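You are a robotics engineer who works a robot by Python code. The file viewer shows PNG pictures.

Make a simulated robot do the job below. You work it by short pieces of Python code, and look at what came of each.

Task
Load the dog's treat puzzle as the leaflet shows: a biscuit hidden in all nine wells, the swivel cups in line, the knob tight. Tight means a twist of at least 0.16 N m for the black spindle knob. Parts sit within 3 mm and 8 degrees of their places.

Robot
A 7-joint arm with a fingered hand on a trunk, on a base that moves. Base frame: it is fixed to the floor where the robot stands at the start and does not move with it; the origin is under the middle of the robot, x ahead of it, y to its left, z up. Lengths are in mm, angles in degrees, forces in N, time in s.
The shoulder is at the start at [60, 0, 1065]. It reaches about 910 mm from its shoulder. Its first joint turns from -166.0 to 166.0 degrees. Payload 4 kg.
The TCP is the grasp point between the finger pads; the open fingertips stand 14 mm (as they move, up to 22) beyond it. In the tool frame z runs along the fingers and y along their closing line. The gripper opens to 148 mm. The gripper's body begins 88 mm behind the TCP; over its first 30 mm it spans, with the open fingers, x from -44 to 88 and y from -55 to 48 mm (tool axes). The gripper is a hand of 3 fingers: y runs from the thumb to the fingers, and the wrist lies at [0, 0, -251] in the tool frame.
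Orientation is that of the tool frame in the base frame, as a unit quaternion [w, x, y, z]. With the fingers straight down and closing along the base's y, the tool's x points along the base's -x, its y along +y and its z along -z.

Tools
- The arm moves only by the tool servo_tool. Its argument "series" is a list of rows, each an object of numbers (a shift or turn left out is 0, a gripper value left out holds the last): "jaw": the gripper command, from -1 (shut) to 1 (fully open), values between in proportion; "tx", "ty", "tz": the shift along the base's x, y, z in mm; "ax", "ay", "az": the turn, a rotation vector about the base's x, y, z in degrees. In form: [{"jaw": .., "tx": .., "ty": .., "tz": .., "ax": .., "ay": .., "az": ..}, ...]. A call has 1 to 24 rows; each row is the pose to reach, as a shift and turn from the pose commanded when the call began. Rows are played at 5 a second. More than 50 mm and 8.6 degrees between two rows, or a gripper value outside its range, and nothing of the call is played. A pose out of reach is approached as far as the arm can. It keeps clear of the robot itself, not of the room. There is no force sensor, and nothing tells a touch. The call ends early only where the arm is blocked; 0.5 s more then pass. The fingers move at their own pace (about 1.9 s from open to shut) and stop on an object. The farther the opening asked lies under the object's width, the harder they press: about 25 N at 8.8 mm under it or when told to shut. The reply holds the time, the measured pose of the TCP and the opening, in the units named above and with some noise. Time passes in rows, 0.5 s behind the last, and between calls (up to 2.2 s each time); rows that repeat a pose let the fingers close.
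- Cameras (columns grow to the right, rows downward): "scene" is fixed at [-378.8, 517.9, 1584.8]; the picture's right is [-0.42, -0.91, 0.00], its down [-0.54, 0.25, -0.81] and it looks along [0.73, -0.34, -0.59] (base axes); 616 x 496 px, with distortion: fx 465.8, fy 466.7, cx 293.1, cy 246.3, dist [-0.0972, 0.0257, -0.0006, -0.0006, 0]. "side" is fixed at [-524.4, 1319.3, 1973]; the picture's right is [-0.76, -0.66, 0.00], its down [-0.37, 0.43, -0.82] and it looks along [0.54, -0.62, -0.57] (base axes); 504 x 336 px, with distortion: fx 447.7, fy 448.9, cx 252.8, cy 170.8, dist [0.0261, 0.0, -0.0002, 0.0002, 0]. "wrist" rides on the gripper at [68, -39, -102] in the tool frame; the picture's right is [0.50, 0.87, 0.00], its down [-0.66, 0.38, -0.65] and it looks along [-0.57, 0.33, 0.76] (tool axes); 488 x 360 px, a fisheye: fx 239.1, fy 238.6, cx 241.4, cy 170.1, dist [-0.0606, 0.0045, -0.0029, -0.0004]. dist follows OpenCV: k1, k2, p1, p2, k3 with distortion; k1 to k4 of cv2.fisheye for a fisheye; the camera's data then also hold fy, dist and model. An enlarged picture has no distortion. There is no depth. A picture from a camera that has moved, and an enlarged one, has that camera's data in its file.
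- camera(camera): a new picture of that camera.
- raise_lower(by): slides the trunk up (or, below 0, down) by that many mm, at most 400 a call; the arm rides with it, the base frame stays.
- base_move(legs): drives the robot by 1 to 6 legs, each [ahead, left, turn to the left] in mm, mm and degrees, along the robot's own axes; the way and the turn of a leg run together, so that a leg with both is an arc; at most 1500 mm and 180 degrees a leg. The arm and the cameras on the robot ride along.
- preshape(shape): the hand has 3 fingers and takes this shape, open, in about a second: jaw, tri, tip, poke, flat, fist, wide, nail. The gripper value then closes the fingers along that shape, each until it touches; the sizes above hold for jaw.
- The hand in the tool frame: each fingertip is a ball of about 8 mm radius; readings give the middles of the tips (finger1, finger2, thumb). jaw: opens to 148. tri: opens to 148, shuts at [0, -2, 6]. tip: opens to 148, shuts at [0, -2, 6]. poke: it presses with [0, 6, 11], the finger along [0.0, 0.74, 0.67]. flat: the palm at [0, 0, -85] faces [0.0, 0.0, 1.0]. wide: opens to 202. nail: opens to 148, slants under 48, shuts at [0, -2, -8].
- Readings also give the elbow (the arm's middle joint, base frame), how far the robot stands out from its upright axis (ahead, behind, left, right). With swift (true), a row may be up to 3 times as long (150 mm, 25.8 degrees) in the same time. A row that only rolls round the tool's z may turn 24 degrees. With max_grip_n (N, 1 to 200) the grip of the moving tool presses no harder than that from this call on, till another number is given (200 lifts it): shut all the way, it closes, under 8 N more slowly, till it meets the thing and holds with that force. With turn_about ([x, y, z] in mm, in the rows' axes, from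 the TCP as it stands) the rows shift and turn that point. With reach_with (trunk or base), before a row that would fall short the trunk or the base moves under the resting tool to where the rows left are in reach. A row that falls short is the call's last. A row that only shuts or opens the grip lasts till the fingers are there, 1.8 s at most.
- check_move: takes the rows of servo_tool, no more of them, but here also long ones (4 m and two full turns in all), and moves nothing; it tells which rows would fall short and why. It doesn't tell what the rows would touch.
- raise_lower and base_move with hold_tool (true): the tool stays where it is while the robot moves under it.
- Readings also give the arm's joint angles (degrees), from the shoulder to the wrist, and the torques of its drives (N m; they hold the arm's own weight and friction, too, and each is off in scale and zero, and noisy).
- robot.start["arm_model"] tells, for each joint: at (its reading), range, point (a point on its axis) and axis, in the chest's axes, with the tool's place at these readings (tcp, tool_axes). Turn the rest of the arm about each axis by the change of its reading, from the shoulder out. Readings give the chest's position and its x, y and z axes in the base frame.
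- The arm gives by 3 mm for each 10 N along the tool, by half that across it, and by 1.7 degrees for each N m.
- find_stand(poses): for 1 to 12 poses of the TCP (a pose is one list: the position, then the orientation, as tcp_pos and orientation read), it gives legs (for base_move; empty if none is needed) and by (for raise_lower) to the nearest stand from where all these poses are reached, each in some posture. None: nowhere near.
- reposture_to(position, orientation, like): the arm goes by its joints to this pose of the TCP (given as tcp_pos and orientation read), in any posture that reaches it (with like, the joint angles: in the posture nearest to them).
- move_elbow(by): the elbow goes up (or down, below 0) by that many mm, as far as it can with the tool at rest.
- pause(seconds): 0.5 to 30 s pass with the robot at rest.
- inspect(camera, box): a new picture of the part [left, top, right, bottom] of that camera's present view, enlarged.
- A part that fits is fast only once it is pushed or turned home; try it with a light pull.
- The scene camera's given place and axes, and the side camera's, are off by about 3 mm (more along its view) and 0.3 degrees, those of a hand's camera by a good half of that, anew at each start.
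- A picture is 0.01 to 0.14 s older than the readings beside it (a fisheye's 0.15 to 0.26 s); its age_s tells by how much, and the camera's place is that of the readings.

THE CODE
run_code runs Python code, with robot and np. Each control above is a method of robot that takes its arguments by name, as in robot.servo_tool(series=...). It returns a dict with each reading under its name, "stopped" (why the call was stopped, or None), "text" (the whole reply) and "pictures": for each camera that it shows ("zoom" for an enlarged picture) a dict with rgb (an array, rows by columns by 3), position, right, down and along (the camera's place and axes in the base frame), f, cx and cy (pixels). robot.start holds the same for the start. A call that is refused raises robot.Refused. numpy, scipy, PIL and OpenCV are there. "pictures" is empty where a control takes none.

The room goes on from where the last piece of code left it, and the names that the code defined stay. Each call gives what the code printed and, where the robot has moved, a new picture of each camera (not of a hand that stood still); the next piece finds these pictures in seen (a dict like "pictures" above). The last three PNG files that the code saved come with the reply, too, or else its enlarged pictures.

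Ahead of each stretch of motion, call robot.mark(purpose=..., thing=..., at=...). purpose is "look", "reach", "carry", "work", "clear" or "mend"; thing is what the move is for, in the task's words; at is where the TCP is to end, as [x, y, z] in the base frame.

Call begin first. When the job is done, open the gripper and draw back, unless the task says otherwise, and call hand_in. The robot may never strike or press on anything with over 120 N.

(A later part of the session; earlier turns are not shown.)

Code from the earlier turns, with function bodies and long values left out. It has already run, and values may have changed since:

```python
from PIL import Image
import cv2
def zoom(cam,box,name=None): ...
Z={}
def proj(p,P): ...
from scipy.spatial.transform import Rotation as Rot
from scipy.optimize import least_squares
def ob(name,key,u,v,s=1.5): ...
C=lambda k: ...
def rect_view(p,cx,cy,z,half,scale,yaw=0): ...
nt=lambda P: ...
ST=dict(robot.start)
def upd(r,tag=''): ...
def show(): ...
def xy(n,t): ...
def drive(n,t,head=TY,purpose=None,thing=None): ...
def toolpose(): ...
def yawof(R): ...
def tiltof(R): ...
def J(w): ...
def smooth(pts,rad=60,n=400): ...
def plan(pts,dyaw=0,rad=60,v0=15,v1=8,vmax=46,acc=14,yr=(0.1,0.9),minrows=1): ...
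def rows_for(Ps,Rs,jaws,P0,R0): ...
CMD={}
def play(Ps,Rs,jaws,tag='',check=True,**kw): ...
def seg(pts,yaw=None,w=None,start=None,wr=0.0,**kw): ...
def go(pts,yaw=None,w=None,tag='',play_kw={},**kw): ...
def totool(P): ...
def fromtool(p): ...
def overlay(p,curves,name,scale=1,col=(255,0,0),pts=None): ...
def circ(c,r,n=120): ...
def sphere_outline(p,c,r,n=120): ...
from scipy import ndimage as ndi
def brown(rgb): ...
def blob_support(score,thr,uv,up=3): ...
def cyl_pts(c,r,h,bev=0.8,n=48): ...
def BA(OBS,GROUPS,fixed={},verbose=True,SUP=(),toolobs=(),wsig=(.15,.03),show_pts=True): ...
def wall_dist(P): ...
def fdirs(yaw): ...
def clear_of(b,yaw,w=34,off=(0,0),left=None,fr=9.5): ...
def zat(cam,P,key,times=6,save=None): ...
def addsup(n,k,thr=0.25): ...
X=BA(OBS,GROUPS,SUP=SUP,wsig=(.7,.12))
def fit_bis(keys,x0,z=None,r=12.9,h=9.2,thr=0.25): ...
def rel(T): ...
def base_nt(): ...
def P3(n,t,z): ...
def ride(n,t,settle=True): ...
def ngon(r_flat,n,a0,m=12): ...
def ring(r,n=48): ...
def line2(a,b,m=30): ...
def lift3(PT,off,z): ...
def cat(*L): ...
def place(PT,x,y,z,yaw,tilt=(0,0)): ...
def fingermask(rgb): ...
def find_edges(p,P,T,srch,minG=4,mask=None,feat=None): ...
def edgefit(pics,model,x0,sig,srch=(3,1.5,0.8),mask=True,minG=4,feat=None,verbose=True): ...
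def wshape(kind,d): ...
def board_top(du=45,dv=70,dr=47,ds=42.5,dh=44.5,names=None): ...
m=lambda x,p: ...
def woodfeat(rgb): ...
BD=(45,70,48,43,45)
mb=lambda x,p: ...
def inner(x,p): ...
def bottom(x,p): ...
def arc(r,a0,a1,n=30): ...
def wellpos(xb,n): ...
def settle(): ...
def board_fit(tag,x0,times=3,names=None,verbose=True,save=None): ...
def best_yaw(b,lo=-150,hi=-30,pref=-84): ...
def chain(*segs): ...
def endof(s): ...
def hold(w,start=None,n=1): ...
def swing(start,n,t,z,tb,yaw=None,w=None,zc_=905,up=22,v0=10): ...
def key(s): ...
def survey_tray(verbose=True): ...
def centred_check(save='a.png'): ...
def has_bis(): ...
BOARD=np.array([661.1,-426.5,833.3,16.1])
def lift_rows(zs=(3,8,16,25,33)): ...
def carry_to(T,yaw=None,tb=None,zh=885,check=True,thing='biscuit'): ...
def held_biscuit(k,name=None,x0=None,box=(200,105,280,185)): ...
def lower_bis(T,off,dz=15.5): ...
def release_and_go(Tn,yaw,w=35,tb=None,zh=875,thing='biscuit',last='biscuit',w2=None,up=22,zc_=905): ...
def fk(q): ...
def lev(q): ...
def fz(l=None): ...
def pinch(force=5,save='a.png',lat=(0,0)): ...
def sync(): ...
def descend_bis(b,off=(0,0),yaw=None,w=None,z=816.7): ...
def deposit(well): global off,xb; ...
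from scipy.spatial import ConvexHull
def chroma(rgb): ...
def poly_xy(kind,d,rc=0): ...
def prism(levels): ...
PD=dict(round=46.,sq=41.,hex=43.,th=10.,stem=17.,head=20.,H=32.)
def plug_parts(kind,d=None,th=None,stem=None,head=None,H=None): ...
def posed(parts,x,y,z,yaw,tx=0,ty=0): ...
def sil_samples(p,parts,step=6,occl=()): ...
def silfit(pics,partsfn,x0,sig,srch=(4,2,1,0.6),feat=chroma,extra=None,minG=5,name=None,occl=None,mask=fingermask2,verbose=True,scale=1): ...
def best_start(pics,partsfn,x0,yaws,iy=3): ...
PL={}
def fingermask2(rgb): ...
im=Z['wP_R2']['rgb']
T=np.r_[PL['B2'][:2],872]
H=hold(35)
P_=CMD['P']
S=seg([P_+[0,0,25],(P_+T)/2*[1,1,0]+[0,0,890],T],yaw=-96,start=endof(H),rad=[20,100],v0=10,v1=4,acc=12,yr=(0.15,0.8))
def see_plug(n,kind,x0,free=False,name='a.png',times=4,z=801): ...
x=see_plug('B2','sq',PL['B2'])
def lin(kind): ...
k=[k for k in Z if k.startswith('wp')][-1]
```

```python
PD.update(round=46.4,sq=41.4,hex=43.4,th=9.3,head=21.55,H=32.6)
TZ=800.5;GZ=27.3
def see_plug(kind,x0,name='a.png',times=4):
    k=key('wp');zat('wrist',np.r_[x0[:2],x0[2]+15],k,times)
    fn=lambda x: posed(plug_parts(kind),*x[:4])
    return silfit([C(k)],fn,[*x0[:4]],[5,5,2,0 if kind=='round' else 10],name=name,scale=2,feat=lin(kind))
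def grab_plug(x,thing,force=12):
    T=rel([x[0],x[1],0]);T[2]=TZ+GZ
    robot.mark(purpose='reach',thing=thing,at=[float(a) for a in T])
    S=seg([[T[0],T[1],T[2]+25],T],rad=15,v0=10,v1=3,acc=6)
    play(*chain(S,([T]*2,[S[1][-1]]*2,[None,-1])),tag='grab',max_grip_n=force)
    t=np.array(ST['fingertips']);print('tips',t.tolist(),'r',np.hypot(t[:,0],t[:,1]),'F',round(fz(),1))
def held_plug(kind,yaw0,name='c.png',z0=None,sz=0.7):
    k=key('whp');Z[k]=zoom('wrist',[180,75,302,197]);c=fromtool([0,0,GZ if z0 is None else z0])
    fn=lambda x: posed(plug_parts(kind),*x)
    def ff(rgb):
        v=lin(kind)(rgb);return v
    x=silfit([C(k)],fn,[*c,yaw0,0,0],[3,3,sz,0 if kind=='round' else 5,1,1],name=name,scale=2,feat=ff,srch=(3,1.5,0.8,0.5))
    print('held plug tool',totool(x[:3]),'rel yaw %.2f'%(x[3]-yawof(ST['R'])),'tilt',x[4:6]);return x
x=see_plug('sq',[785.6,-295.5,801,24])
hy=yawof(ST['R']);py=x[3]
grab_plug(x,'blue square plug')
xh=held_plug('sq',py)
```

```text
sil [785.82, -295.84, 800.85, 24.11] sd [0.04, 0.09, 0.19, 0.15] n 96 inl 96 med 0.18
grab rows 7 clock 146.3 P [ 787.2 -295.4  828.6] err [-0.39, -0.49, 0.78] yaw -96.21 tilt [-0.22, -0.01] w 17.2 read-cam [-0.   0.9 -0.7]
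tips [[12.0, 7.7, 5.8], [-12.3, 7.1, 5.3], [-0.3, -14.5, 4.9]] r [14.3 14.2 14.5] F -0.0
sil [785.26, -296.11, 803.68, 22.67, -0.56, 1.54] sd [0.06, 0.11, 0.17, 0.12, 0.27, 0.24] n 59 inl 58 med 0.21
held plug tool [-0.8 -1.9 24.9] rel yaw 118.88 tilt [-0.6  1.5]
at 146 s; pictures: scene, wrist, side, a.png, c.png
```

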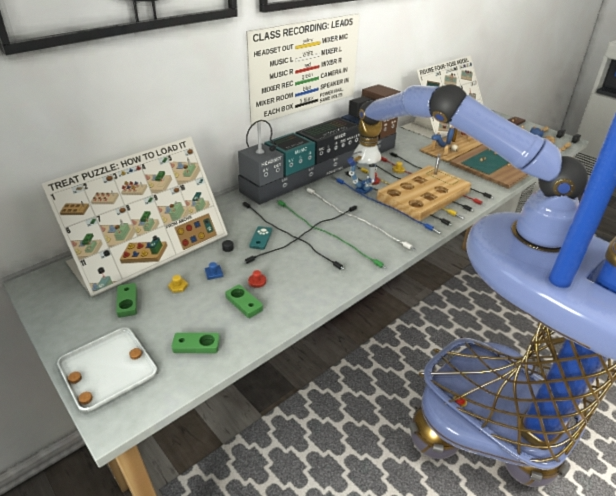

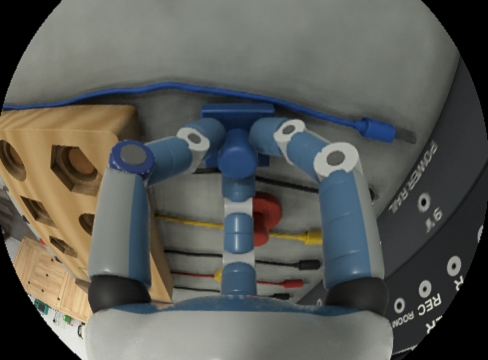

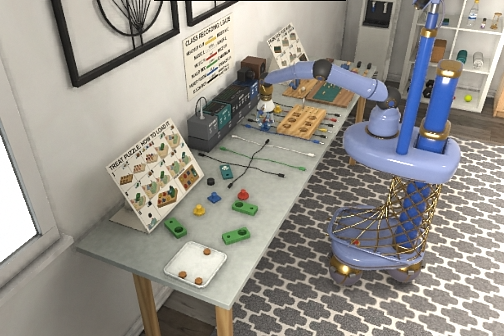

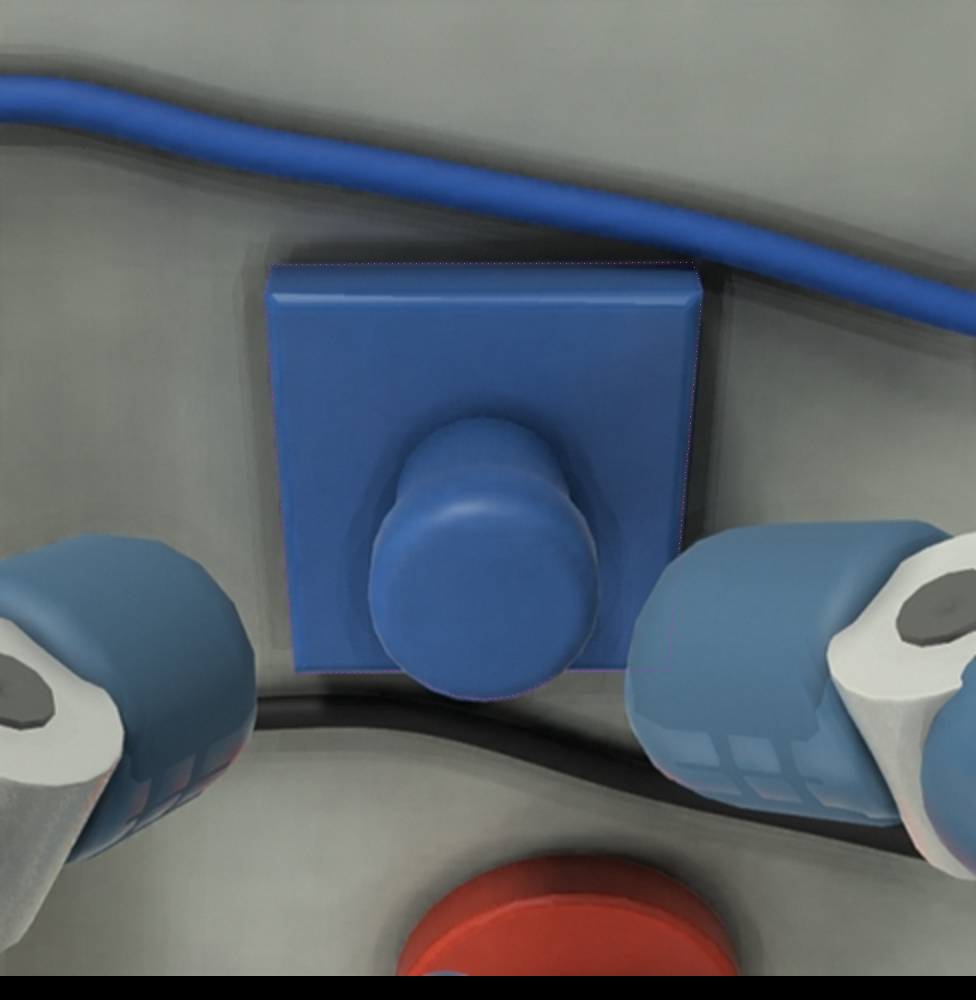

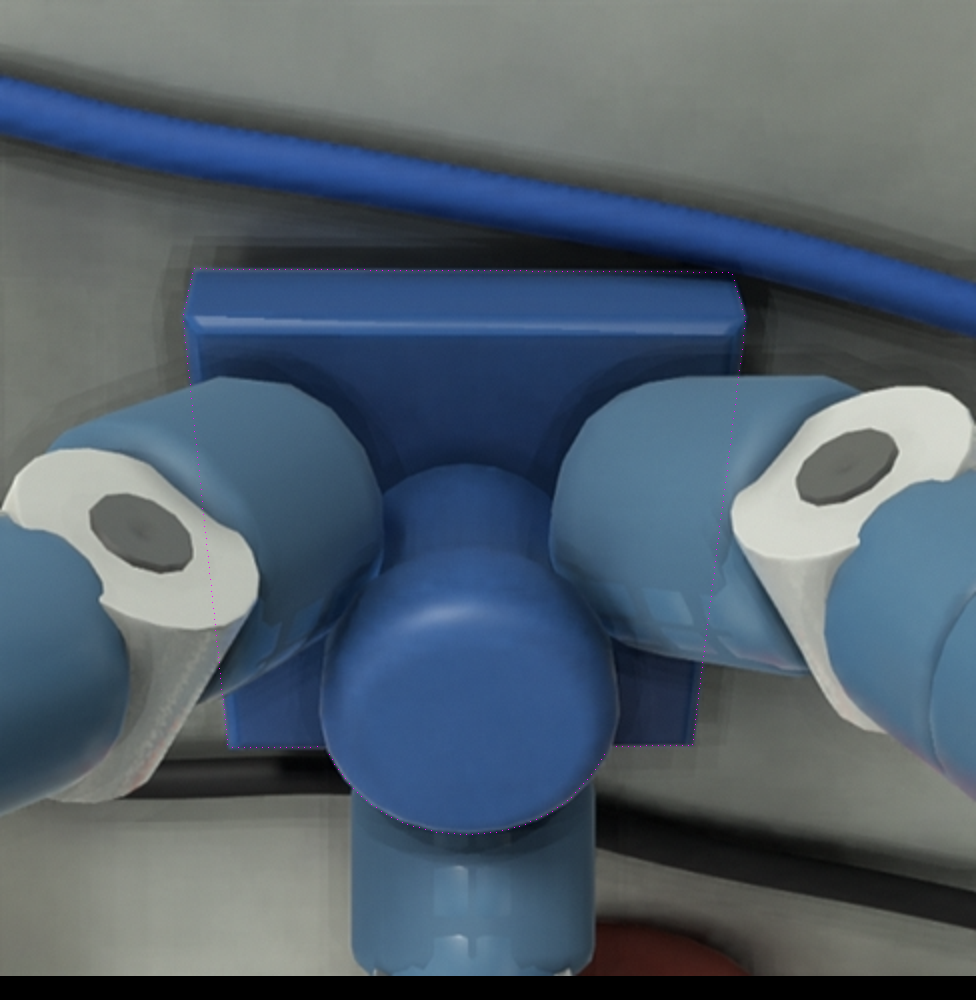

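```python
def carry_plug(well,relyaw,sym,thing,via=None,zh=870,zc_=890):
    T=wellpos(BOARD,well);T[2]=zh;hy=yawof(CMD['R']);P_=CMD['P']
    yaw=hy if sym is None else hy+((BOARD[3]-(hy+relyaw)+sym/2)%sym-sym/2)
    robot.mark(purpose='carry',thing=thing,at=[float(T[0]),float(T[1]),852.])
    d=(T-P_)*[1,1,0];d/=np.linalg.norm(d)
    pts=[np.r_[P_[:2],zc_]]+([np.r_[via,zc_]] if via is not None else [])+[np.r_[T[:2]-d[:2]*8,zc_],T]
    go(pts,yaw=yaw,tag='carry',rad=[28]+([60] if via is not None else [])+[40],v0=8,v1=3,acc=10,yr=(0.25,0.8))
    settle()
carry_plug('sqA',118.9,90,'blue square plug')
xh=held_plug('sq',yawof(ST['R'])+118.9,z0=25,sz=2)
xb=board_fit(key('wB'),BOARD,save='b.png');print('miss',xh[:3]-wellpos(xb,'sqA'),(xh[3]-xb[3]+45)%90-45)
```

```text
carry rows 11 clock 148.9 P [ 724.5 -481.9  870.7] err [0.76, -0.67, 0.65] yaw -103.05 tilt [-0.07, 0.35] w 17.2 read-cam [-1.3 -0.2 -0.4]
settled P [ 724.6 -481.8  870.9] err [0.89, -0.49, 0.88] yaw -103.04 tilt [-0.09, 0.34] w 17.2 tips [[12.0, 7.7, 5.8], [-12.3, 7.1, 5.3], [-0.3, -14.5, 4.9]] tq [-0.18, -12.73, -4.2, -4.73, -0.01, -0.04, -0.04]
sil [723.21, -481.86, 847.97, 14.84, 0.45, -0.31] sd [0.05, 0.1, 0.15, 0.1, 0.26, 0.28] n 85 inl 85 med 0.11
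held plug tool [-0.3 -1.2 22.9] rel yaw 117.88 tilt [ 0.5 -0.3]
fit [663.17, -426.7, 834.04, 16.13, 0.01, 0.0] sd [0.04, 0.04, 0.09, 0.03, 0.05, 0.05] n 214 inl 214 med 0.25
miss [-2.6 -0.4 13.9] -1.2871999849217701
at 149 s; pictures: scene, wrist, side, c.png, b.png
```

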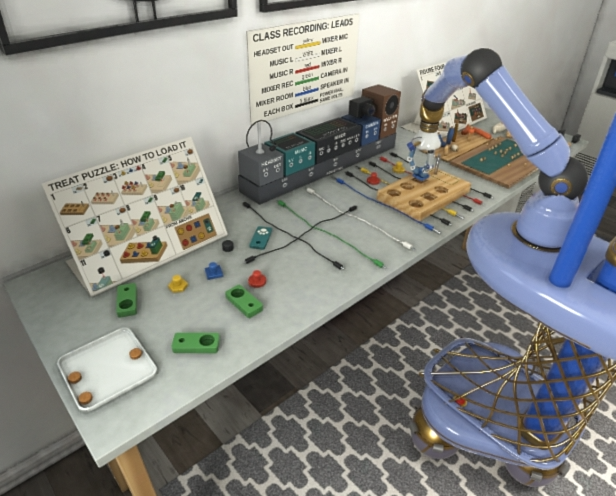

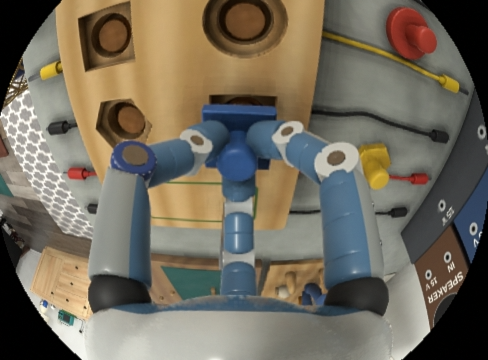

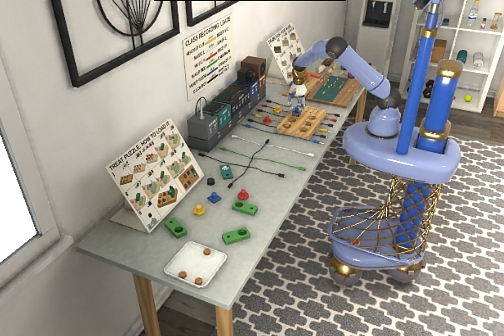

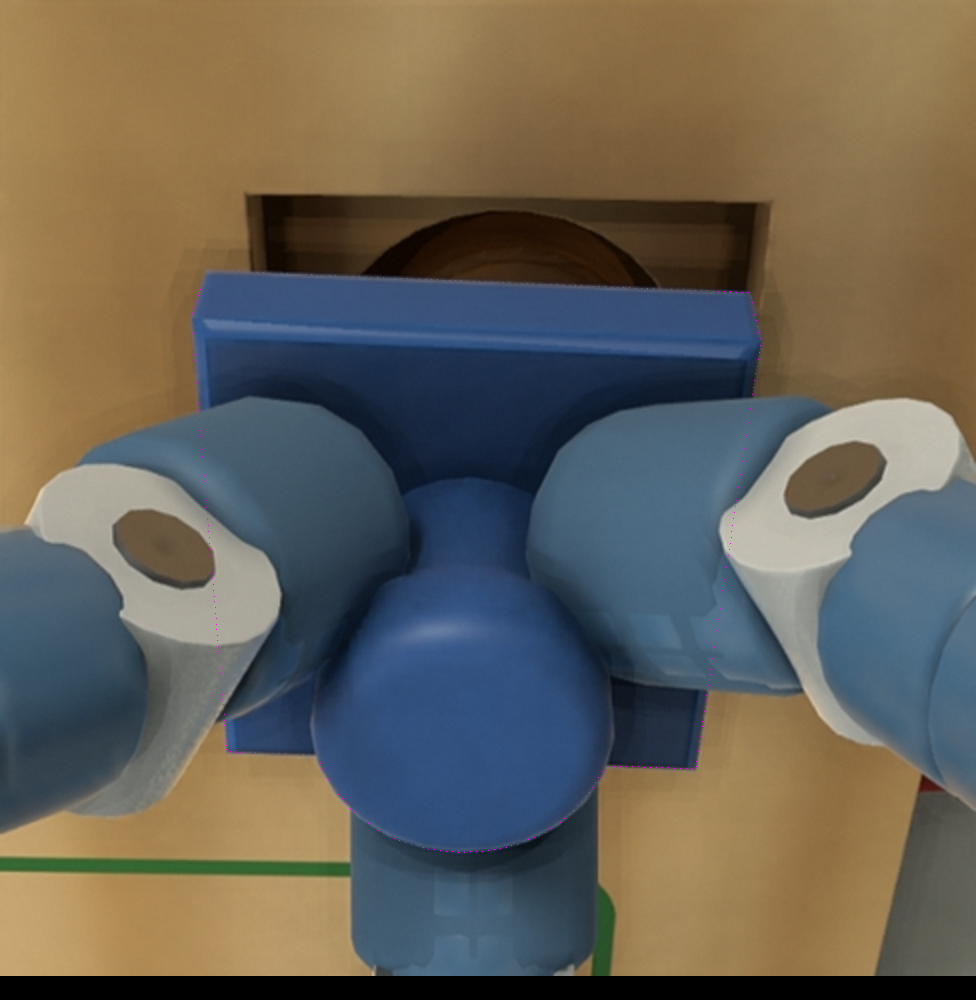

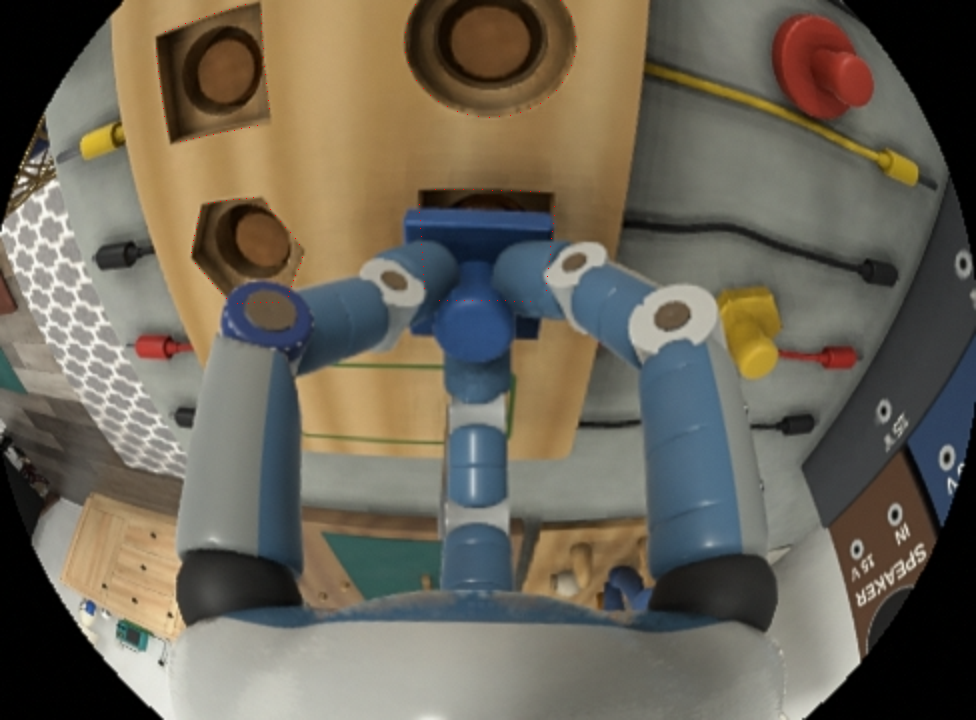

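```python
def plug_in(well,kind,depth=2.5,thing='plug'):
    sym={'sq':90,'hex':60,'round':None}[kind]
    miss=xh[:3]-wellpos(xb,well);dy=0 if sym is None else -((xh[3]-xb[3]+sym/2)%sym-sym/2)
    T=CMD['P']-miss-[0,0,depth];robot.mark(purpose='carry',thing=thing,at=[float(a) for a in T])
    h=max(miss[2]*0.55,3)
    go([[T[0],T[1],T[2]+depth+h],T],yaw=yawof(CMD['R'])+dy,tag='plug in',rad=4,v0=5,v1=2.5,acc=1.5,yr=(0,0.4),minrows=3)
    print('F',round(fz(),1));return fz()
rely=xh[3]-yawof(ST['R'])
plug_in('sqA','sq',thing='blue square plug')
xh=held_plug('sq',yawof(ST['R'])+rely,z0=23,sz=2)
xb=board_fit(key('wB'),BOARD);print('miss',np.round(xh[:3]-wellpos(xb,'sqA'),2),(xh[3]-xb[3]+45)%90-45)
```

```text
plug in rows 4 clock 150.5 P [ 726.9 -480.9  853.6] err [0.5, -0.02, -0.01] yaw -101.70 tilt [-0.24, 0.12] w 17.8 read-cam [-1.7  1.3 -1. ]
F -0.7
sil [725.51, -481.72, 830.32, 16.29, 0.68, 0.59] sd [0.07, 0.16, 0.25, 0.16, 0.3, 0.35] n 77 inl 73 med 0.18
held plug tool [-1.  -1.2 23.2] rel yaw 117.99 tilt [0.7 0.6]
fit [662.35, -427.07, 831.3, 16.16, 0.0, -0.01] sd [0.04, 0.04, 0.08, 0.03, 0.04, 0.05] n 184 inl 183 med 0.29
miss [ 0.5  0.1 -1. ] 0.12996975952351875
at 151 s; pictures: scene, wrist, side, c.png
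```

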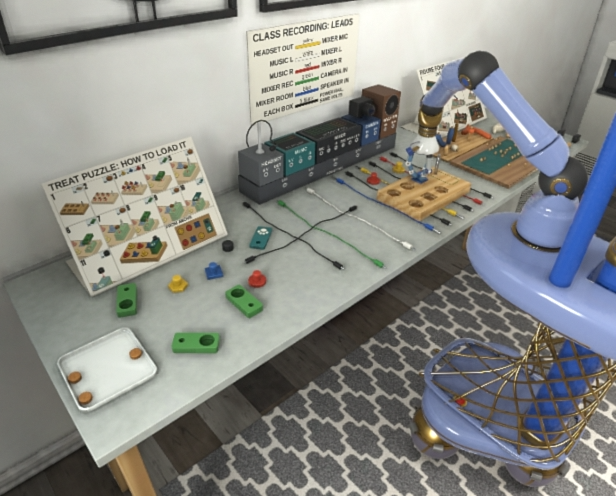

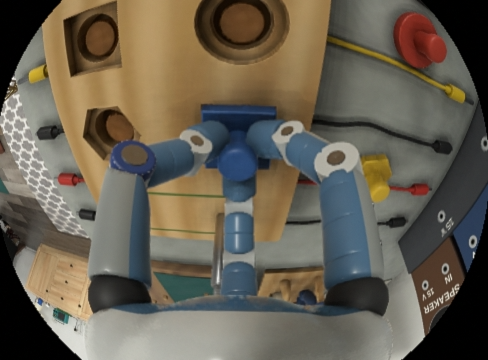

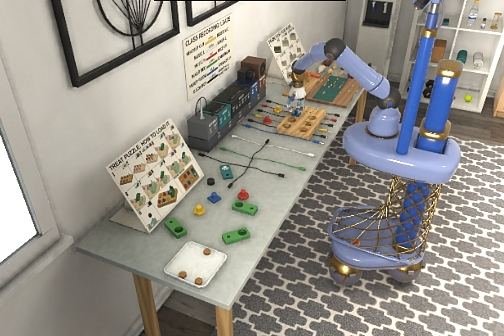

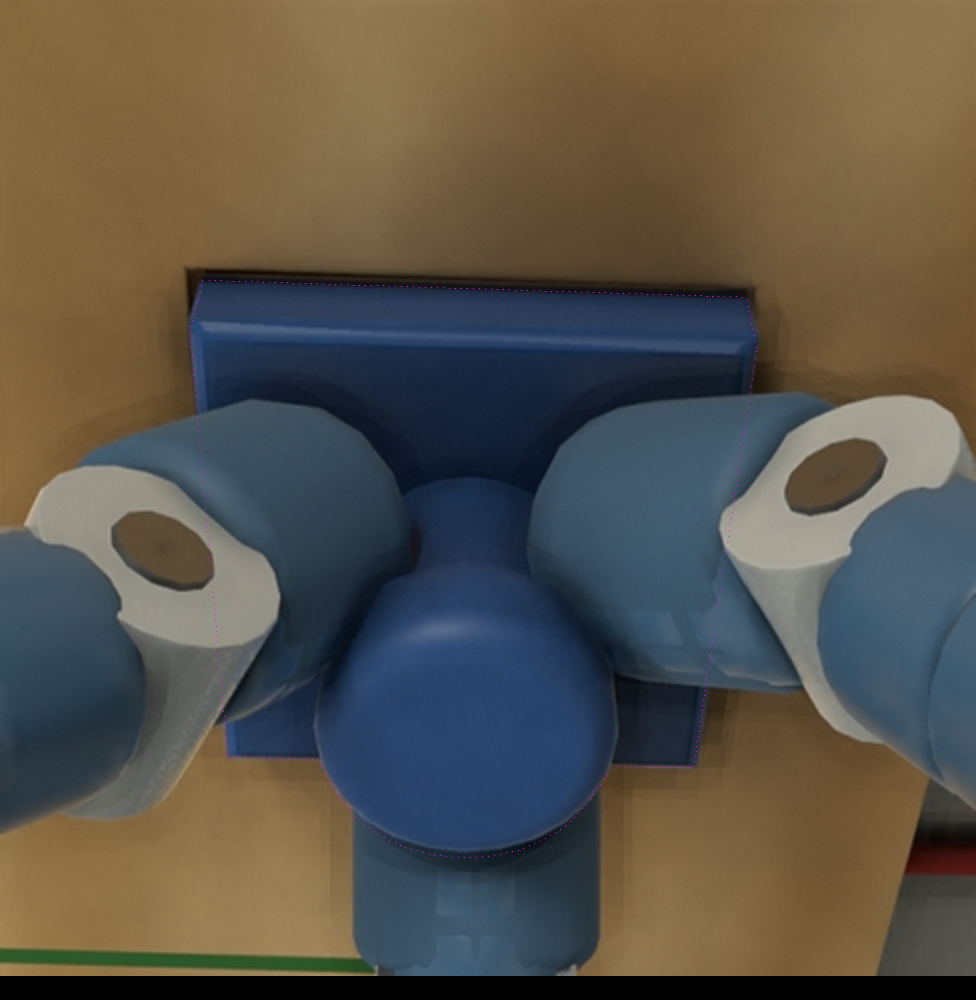

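```python
def plug_home(d=8,thing='plug',lat=(0,0)):
    P,R=CMD['P'],CMD['R'];l=np.r_[lat,0];robot.mark(purpose='work',thing=thing,at=[float(a) for a in P-[0,0,d]])
    play([P+l-[0,0,d*f] for f in (.4,.75,1)],[R]*3,[None]*3,tag='home');print('F',round(fz(),1),'tips',ST['fingertips']);return fz()
plug_home(8,'blue square plug',lat=(-0.3,0))
Z['tmp']=zoom('wrist',[180,75,302,197],'c.png');zat('scene',wellpos(BOARD,'sqA'),'tmp',6,'a.png');zat('side',wellpos(BOARD,'sqA'),'tmp',6,'b.png')
xb=board_fit(key('wB'),BOARD);print('TCP above board',ST['P'][2]-xb[2])
```

```text
home rows 3 clock 151.4 P [ 726.5 -481.   849.8] err [0.37, -0.16, 4.21] yaw -101.71 tilt [-0.2, -0.04] w 18.2 read-cam [-0.8  1.1  0. ]
F 11.5 tips [[12.0, 7.7, 5.8], [-11.6, 7.3, 5.5], [0.1, -14.1, 3.7]]
fit [662.07, -426.99, 832.85, 16.16, -0.0, -0.02] sd [0.04, 0.03, 0.08, 0.03, 0.05, 0.06] n 175 inl 172 med 0.27
TCP above board 16.932226411304214
at 151 s; pictures: scene, wrist, side, c.png, a.png, b.png
```

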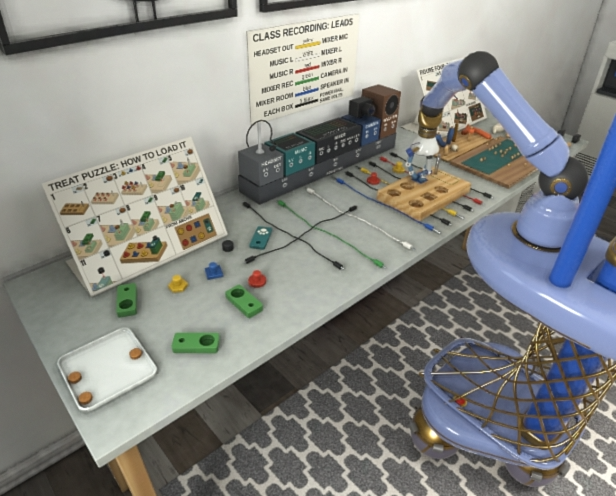

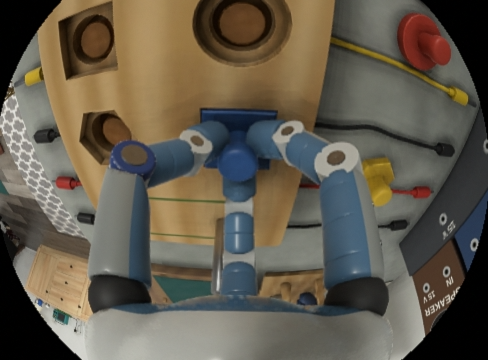

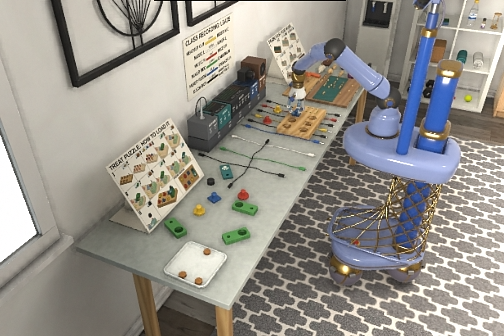

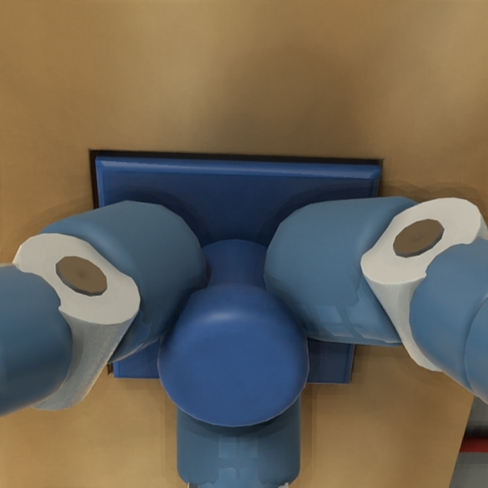

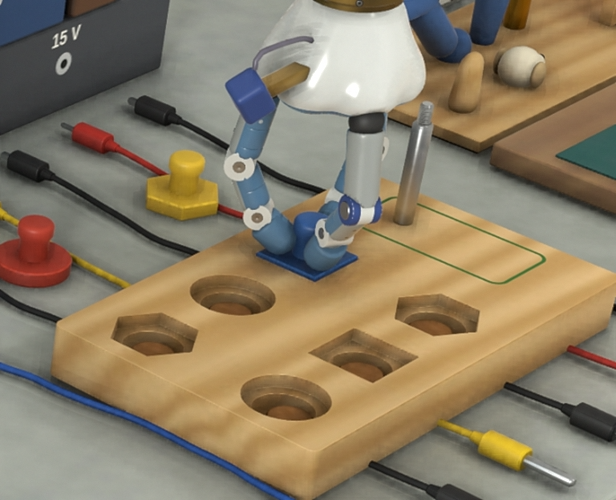

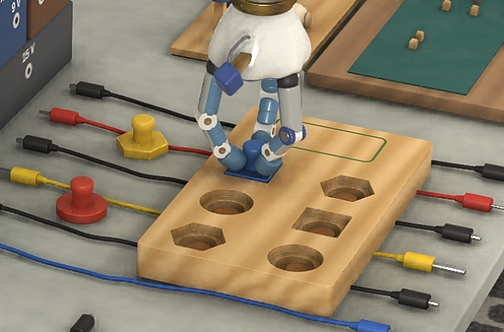

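```python
def let_go(thing,w=35,F=None):
    F=fz() if F is None else F;P=CMD['P']+[0,0,max(F-1,0)*0.33];R=CMD['R']
    return [P,P],[R,R],[J(w),J(w)]
def to_hover(T,yaw,thing,last,zc_=890,via=None,w=35):
    H=let_go(last,w);P_=H[0][-1];d=(np.array(T)-P_)*[1,1,0];d/=np.linalg.norm(d)
    robot.mark(purpose='clear',thing=last,at=[float(a) for a in P_]);play(*H,tag='release')
    robot.mark(purpose='reach',thing=thing,at=[float(a) for a in T])
    pts=[np.r_[P_[:2],zc_]]+([np.r_[via,zc_]] if via is not None else [])+[np.r_[np.array(T[:2])-d[:2]*8,zc_],T]
    go(pts,yaw=yaw,tag='hover',rad=[18]+([60] if via is not None else [])+[40],v0=10,v1=3,acc=11,yr=(0.3,0.8))
to_hover(np.r_[PL['Y2'][:2],872],-96,'yellow hexagon plug','blue square plug')
x=see_plug('hex',[*PL['Y2'][:2],TZ,25.4])
zat('scene',wellpos(BOARD,'sqA'),'sS',6,'b.png');zat('side',wellpos(BOARD,'sqA'),'dS',6)
def check_plug(well,kind,keys,name=None):
    pics=[C(k) for k in keys];xs=edgefit(pics,lambda x,p: place(board_top(*BD),*x[:4]),BOARD,[5,5,3,2],feat=woodfeat,verbose=False)
    W=wellpos(xs,well)
    fn=lambda x: posed(plug_parts(kind),*x[:4])[1:]
    def fn(x):
        parts=plug_parts(kind);parts[0]=parts[0].copy();parts[0][:,2]=np.maximum(parts[0][:,2],7.5);return posed(parts,*x[:4])
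    x=silfit(pics,fn,[W[0],W[1],W[2]-8,xs[3]],[0.4,0.4,3,0 if kind=='round' else 3],feat=lin(kind),mask=None,name=name,verbose=False)
    print(well,'offset',np.round(x[:3]-W,2),'yaw',round(x[3]-xs[3],1))
check_plug('sqA','sq',['sS','dS'],'c.png')
```

```text
release rows 2 clock 152.3 P [ 725.7 -482.3  849.9] err [-0.38, -1.43, 0.91] yaw -101.77 tilt [-0.23, 0.11] w 24.6 read-cam [ 0.1  1.  -0.9]
hover rows 8 clock 154.4 P [ 860.8 -495.1  873.1] err [-1.4, -0.43, 1.14] yaw -96.27 tilt [-0.1, 0.14] w 34.9 read-cam [-0.2  0.1 -0.3]
sil [865.55, -496.03, 799.73, 25.53] sd [0.05, 0.15, 0.3, 0.24] n 61 inl 61 med 0.15
sqA offset [ 0.1  0.2 -7.3] yaw 0.3
at 154 s; pictures: scene, wrist, side, a.png, b.png, c.png
```

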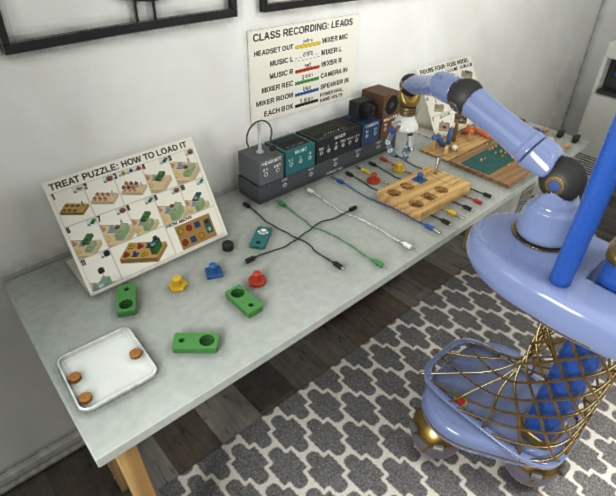

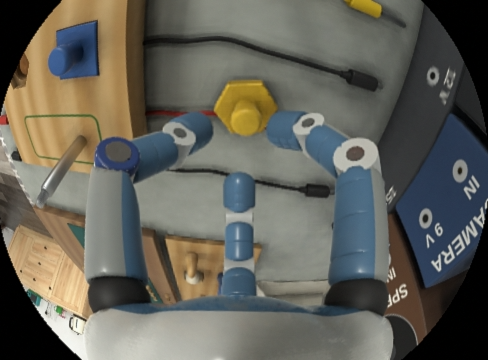

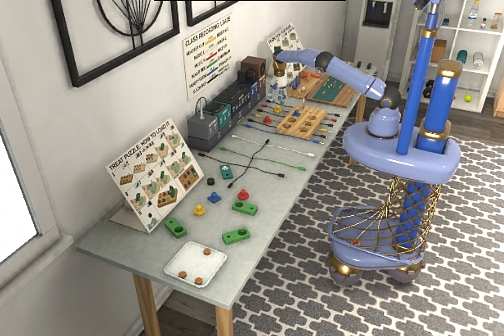

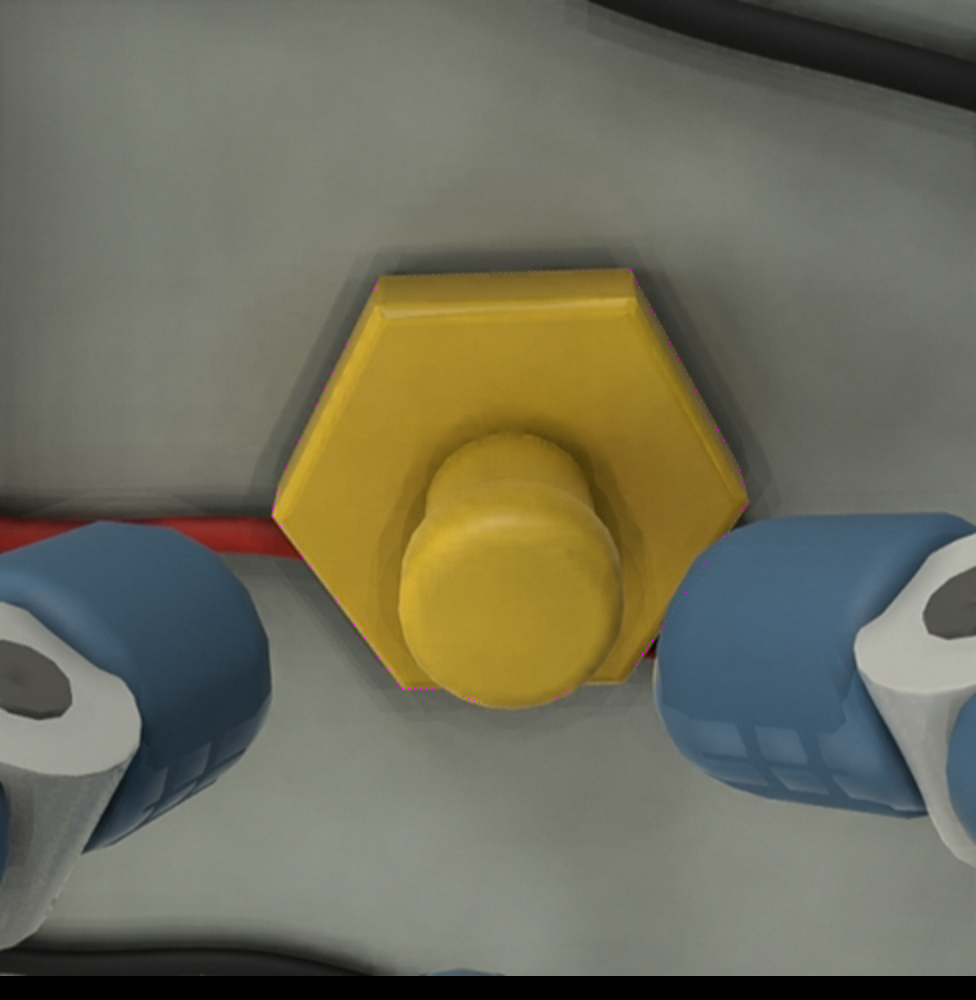

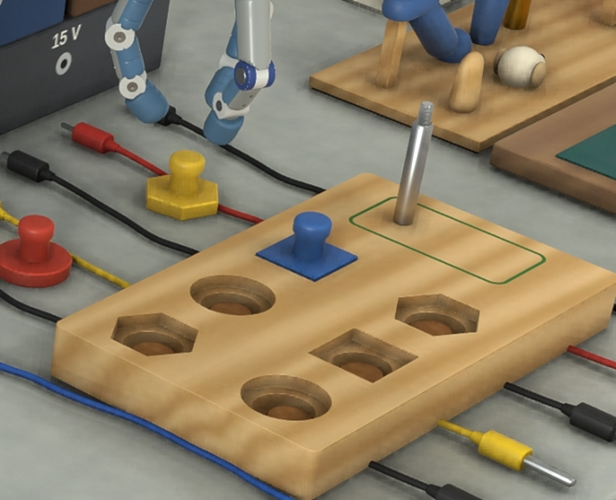

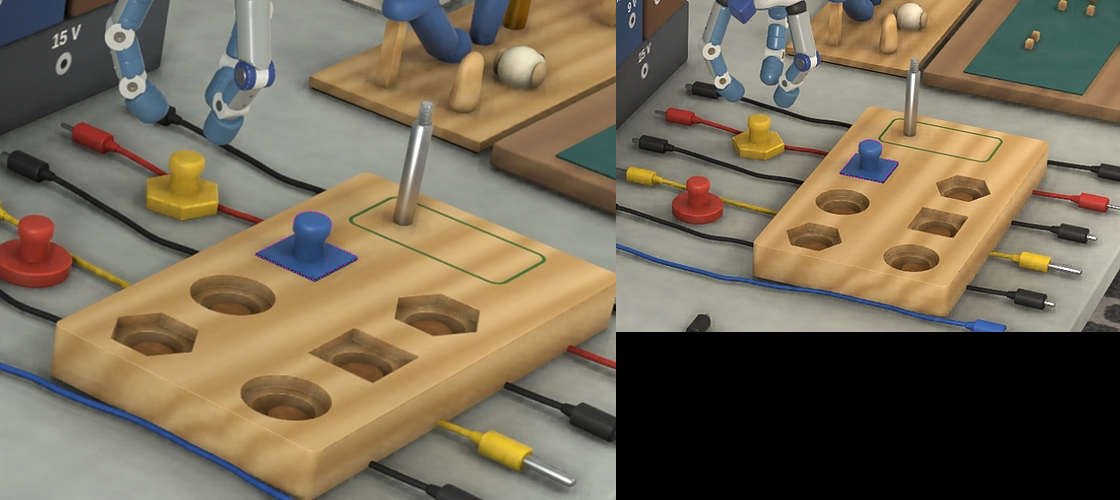

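```python
def let_go(thing,w=35,F=None):
    F=fz() if F is None else F;P=CMD['P']+[0,0,max(F-1,0)*0.33];R=CMD['R']
    return [P]*3,[R]*3,[J(w)]*3
rely=x[3]-yawof(ST['R'])
grab_plug(x,'yellow hexagon plug')
xh=held_plug('hex',yawof(ST['R'])+rely,z0=25,sz=2);rely=xh[3]-yawof(ST['R'])
carry_plug('hexB',rely,60,'yellow hexagon plug',via=xy(565,-652),zh=868,zc_=896)
xh=held_plug('hex',yawof(ST['R'])+rely,z0=23,sz=2);rely=xh[3]-yawof(ST['R'])
xb=board_fit(key('wB'),BOARD,save='b.png');print('miss',xh[:3]-wellpos(xb,'hexB'),(xh[3]-xb[3]+30)%60-30)
```

```text
grab rows 7 clock 156.9 P [ 865.7 -496.9  827. ] err [-1.3, -1.3, -0.83] yaw -96.42 tilt [-0.02, 0.11] w 14.3 read-cam [1.  1.7 0.3]
tips [[10.9, 7.1, 5.6], [-13.4, 7.6, 5.2], [1.1, -14.3, 5.7]] r [13.  15.4 14.3] F 0.5
sil [865.37, -498.11, 801.35, 23.5, 0.17, 1.13] sd [0.05, 0.09, 0.13, 0.19, 0.25, 0.19] n 69 inl 69 med 0.11
held plug tool [-1.2 -0.1 25.6] rel yaw 119.92 tilt [0.2 1.1]
carry rows 12 clock 159.8 P [ 636.8 -508.4  867.2] err [-0.52, -2.17, -0.82] yaw -103.75 tilt [0.05, 0.15] w 14.9 read-cam [-0.3  2.3 -0.4]
settled P [ 636.7 -508.3  867.3] err [-0.53, -2.08, -0.71] yaw -103.74 tilt [0.04, 0.15] w 14.9 tips [[10.4, 7.2, 4.4], [-13.5, 7.7, 4.8], [-0.5, -13.1, 5.3]] tq [-0.15, -9.81, -3.19, -4.21, -0.01, -0.06, -0.04]
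sil [635.81, -509.78, 843.58, 13.99, 0.6, 1.8] sd [0.06, 0.11, 0.17, 0.22, 0.3, 0.28] n 62 inl 62 med 0.32
held plug tool [-1.7 -0.5 23.7] rel yaw 117.73 tilt [0.6 1.8]
fit [661.0, -428.2, 832.77, 16.17, 0.01, 0.01] sd [0.04, 0.03, 0.08, 0.03, 0.05, 0.05] n 182 inl 182 med 0.23
miss [-1.5 -1.8 10.8] -2.179338814903506
at 160 s; pictures: scene, wrist, side, c.png, b.png
```

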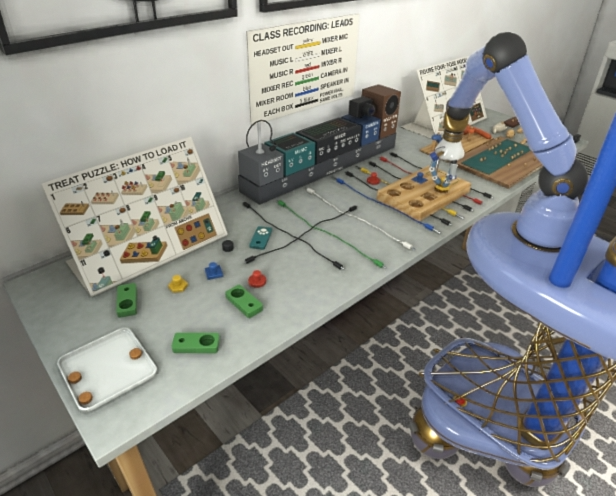

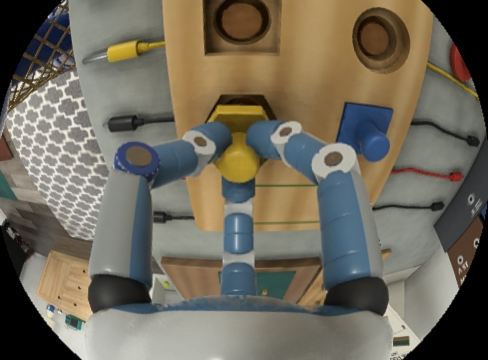

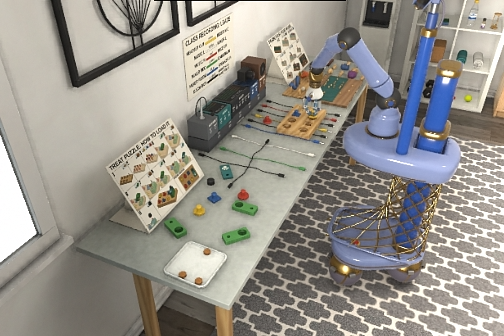

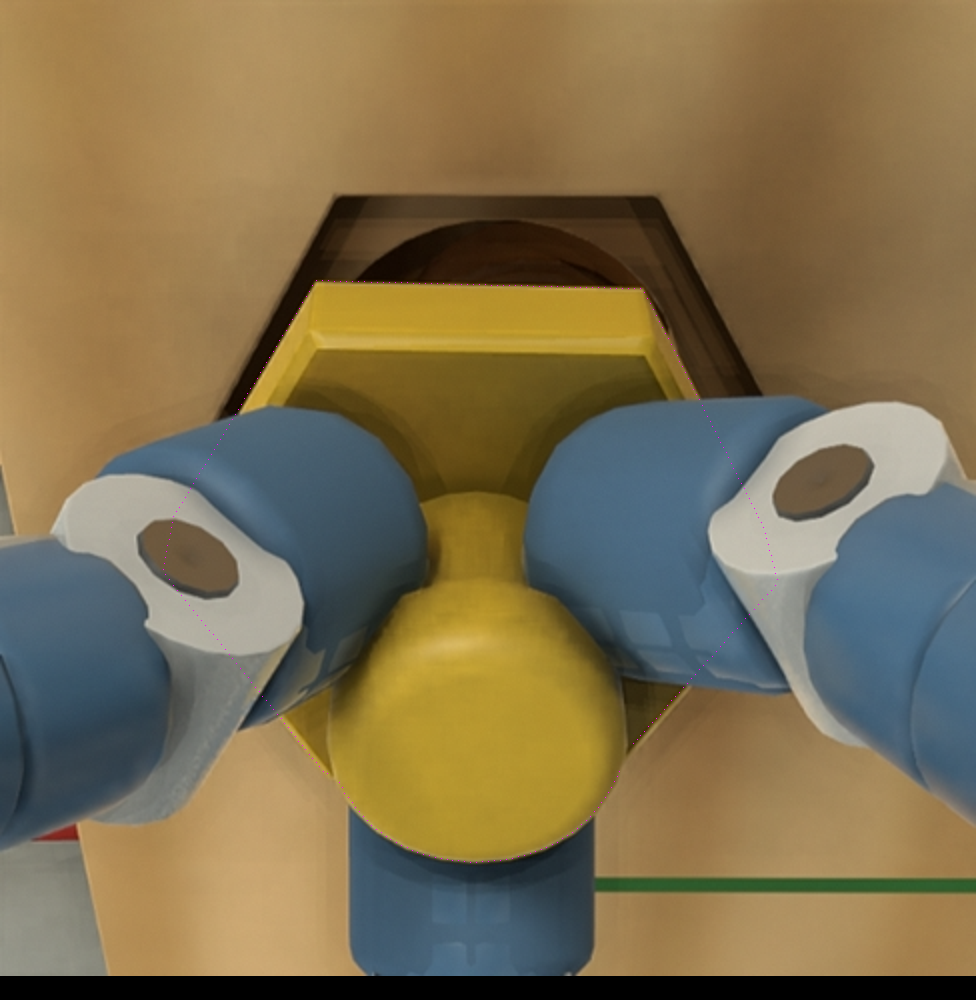

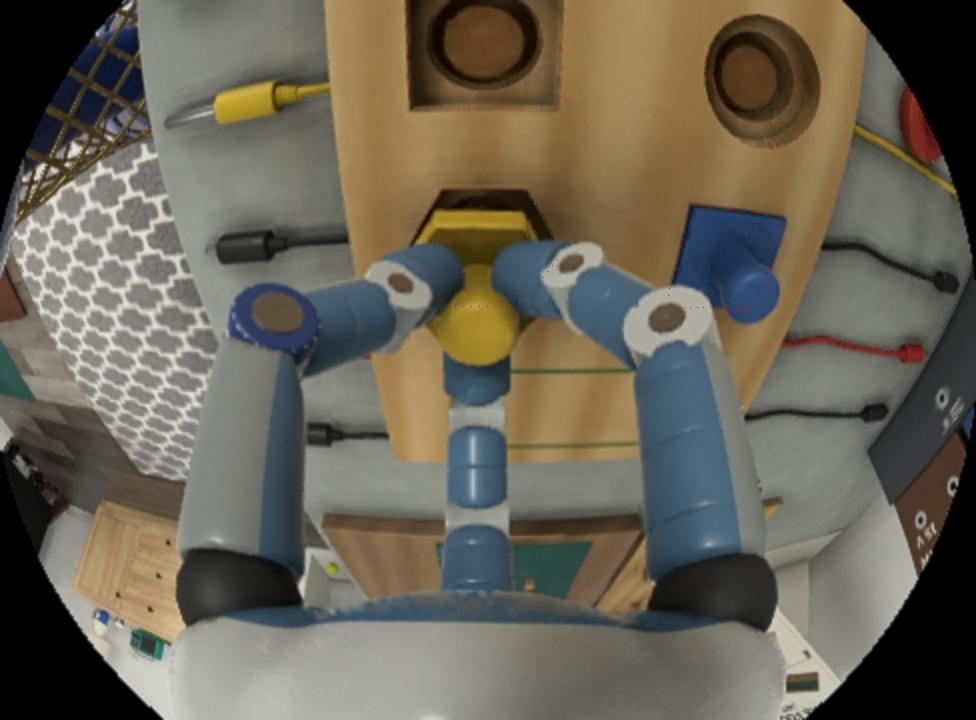

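```python
F=plug_in('hexB','hex',thing='yellow hexagon plug')
Z['tmp']=zoom('wrist',[180,75,302,197],'a.png')
if F<3:
    plug_home(6.5,'yellow hexagon plug')
    Z['tmp']=zoom('wrist',[180,75,302,197],'c.png');zat('scene',wellpos(BOARD,'hexB'),'tmp',6,'b.png')
```

```text
plug in rows 4 clock 161.4 P [ 638.3 -505.5  853.9] err [-0.41, -1.04, -0.74] yaw -102.04 tilt [-0.03, 0.24] w 14.9 read-cam [-0.5  1.3  1.2]
F -0.9
home rows 3 clock 162.3 P [ 638.1 -504.6  850.4] err [-0.67, -0.13, 2.26] yaw -101.96 tilt [0.12, -0.01] w 14.9 read-cam [0.4 0.5 0.4]
F 6.5 tips [[11.1, 6.6, 4.9], [-13.5, 7.7, 4.8], [-0.5, -13.1, 5.3]]
at 162 s; pictures: scene, wrist, side, a.png, c.png, b.png
```

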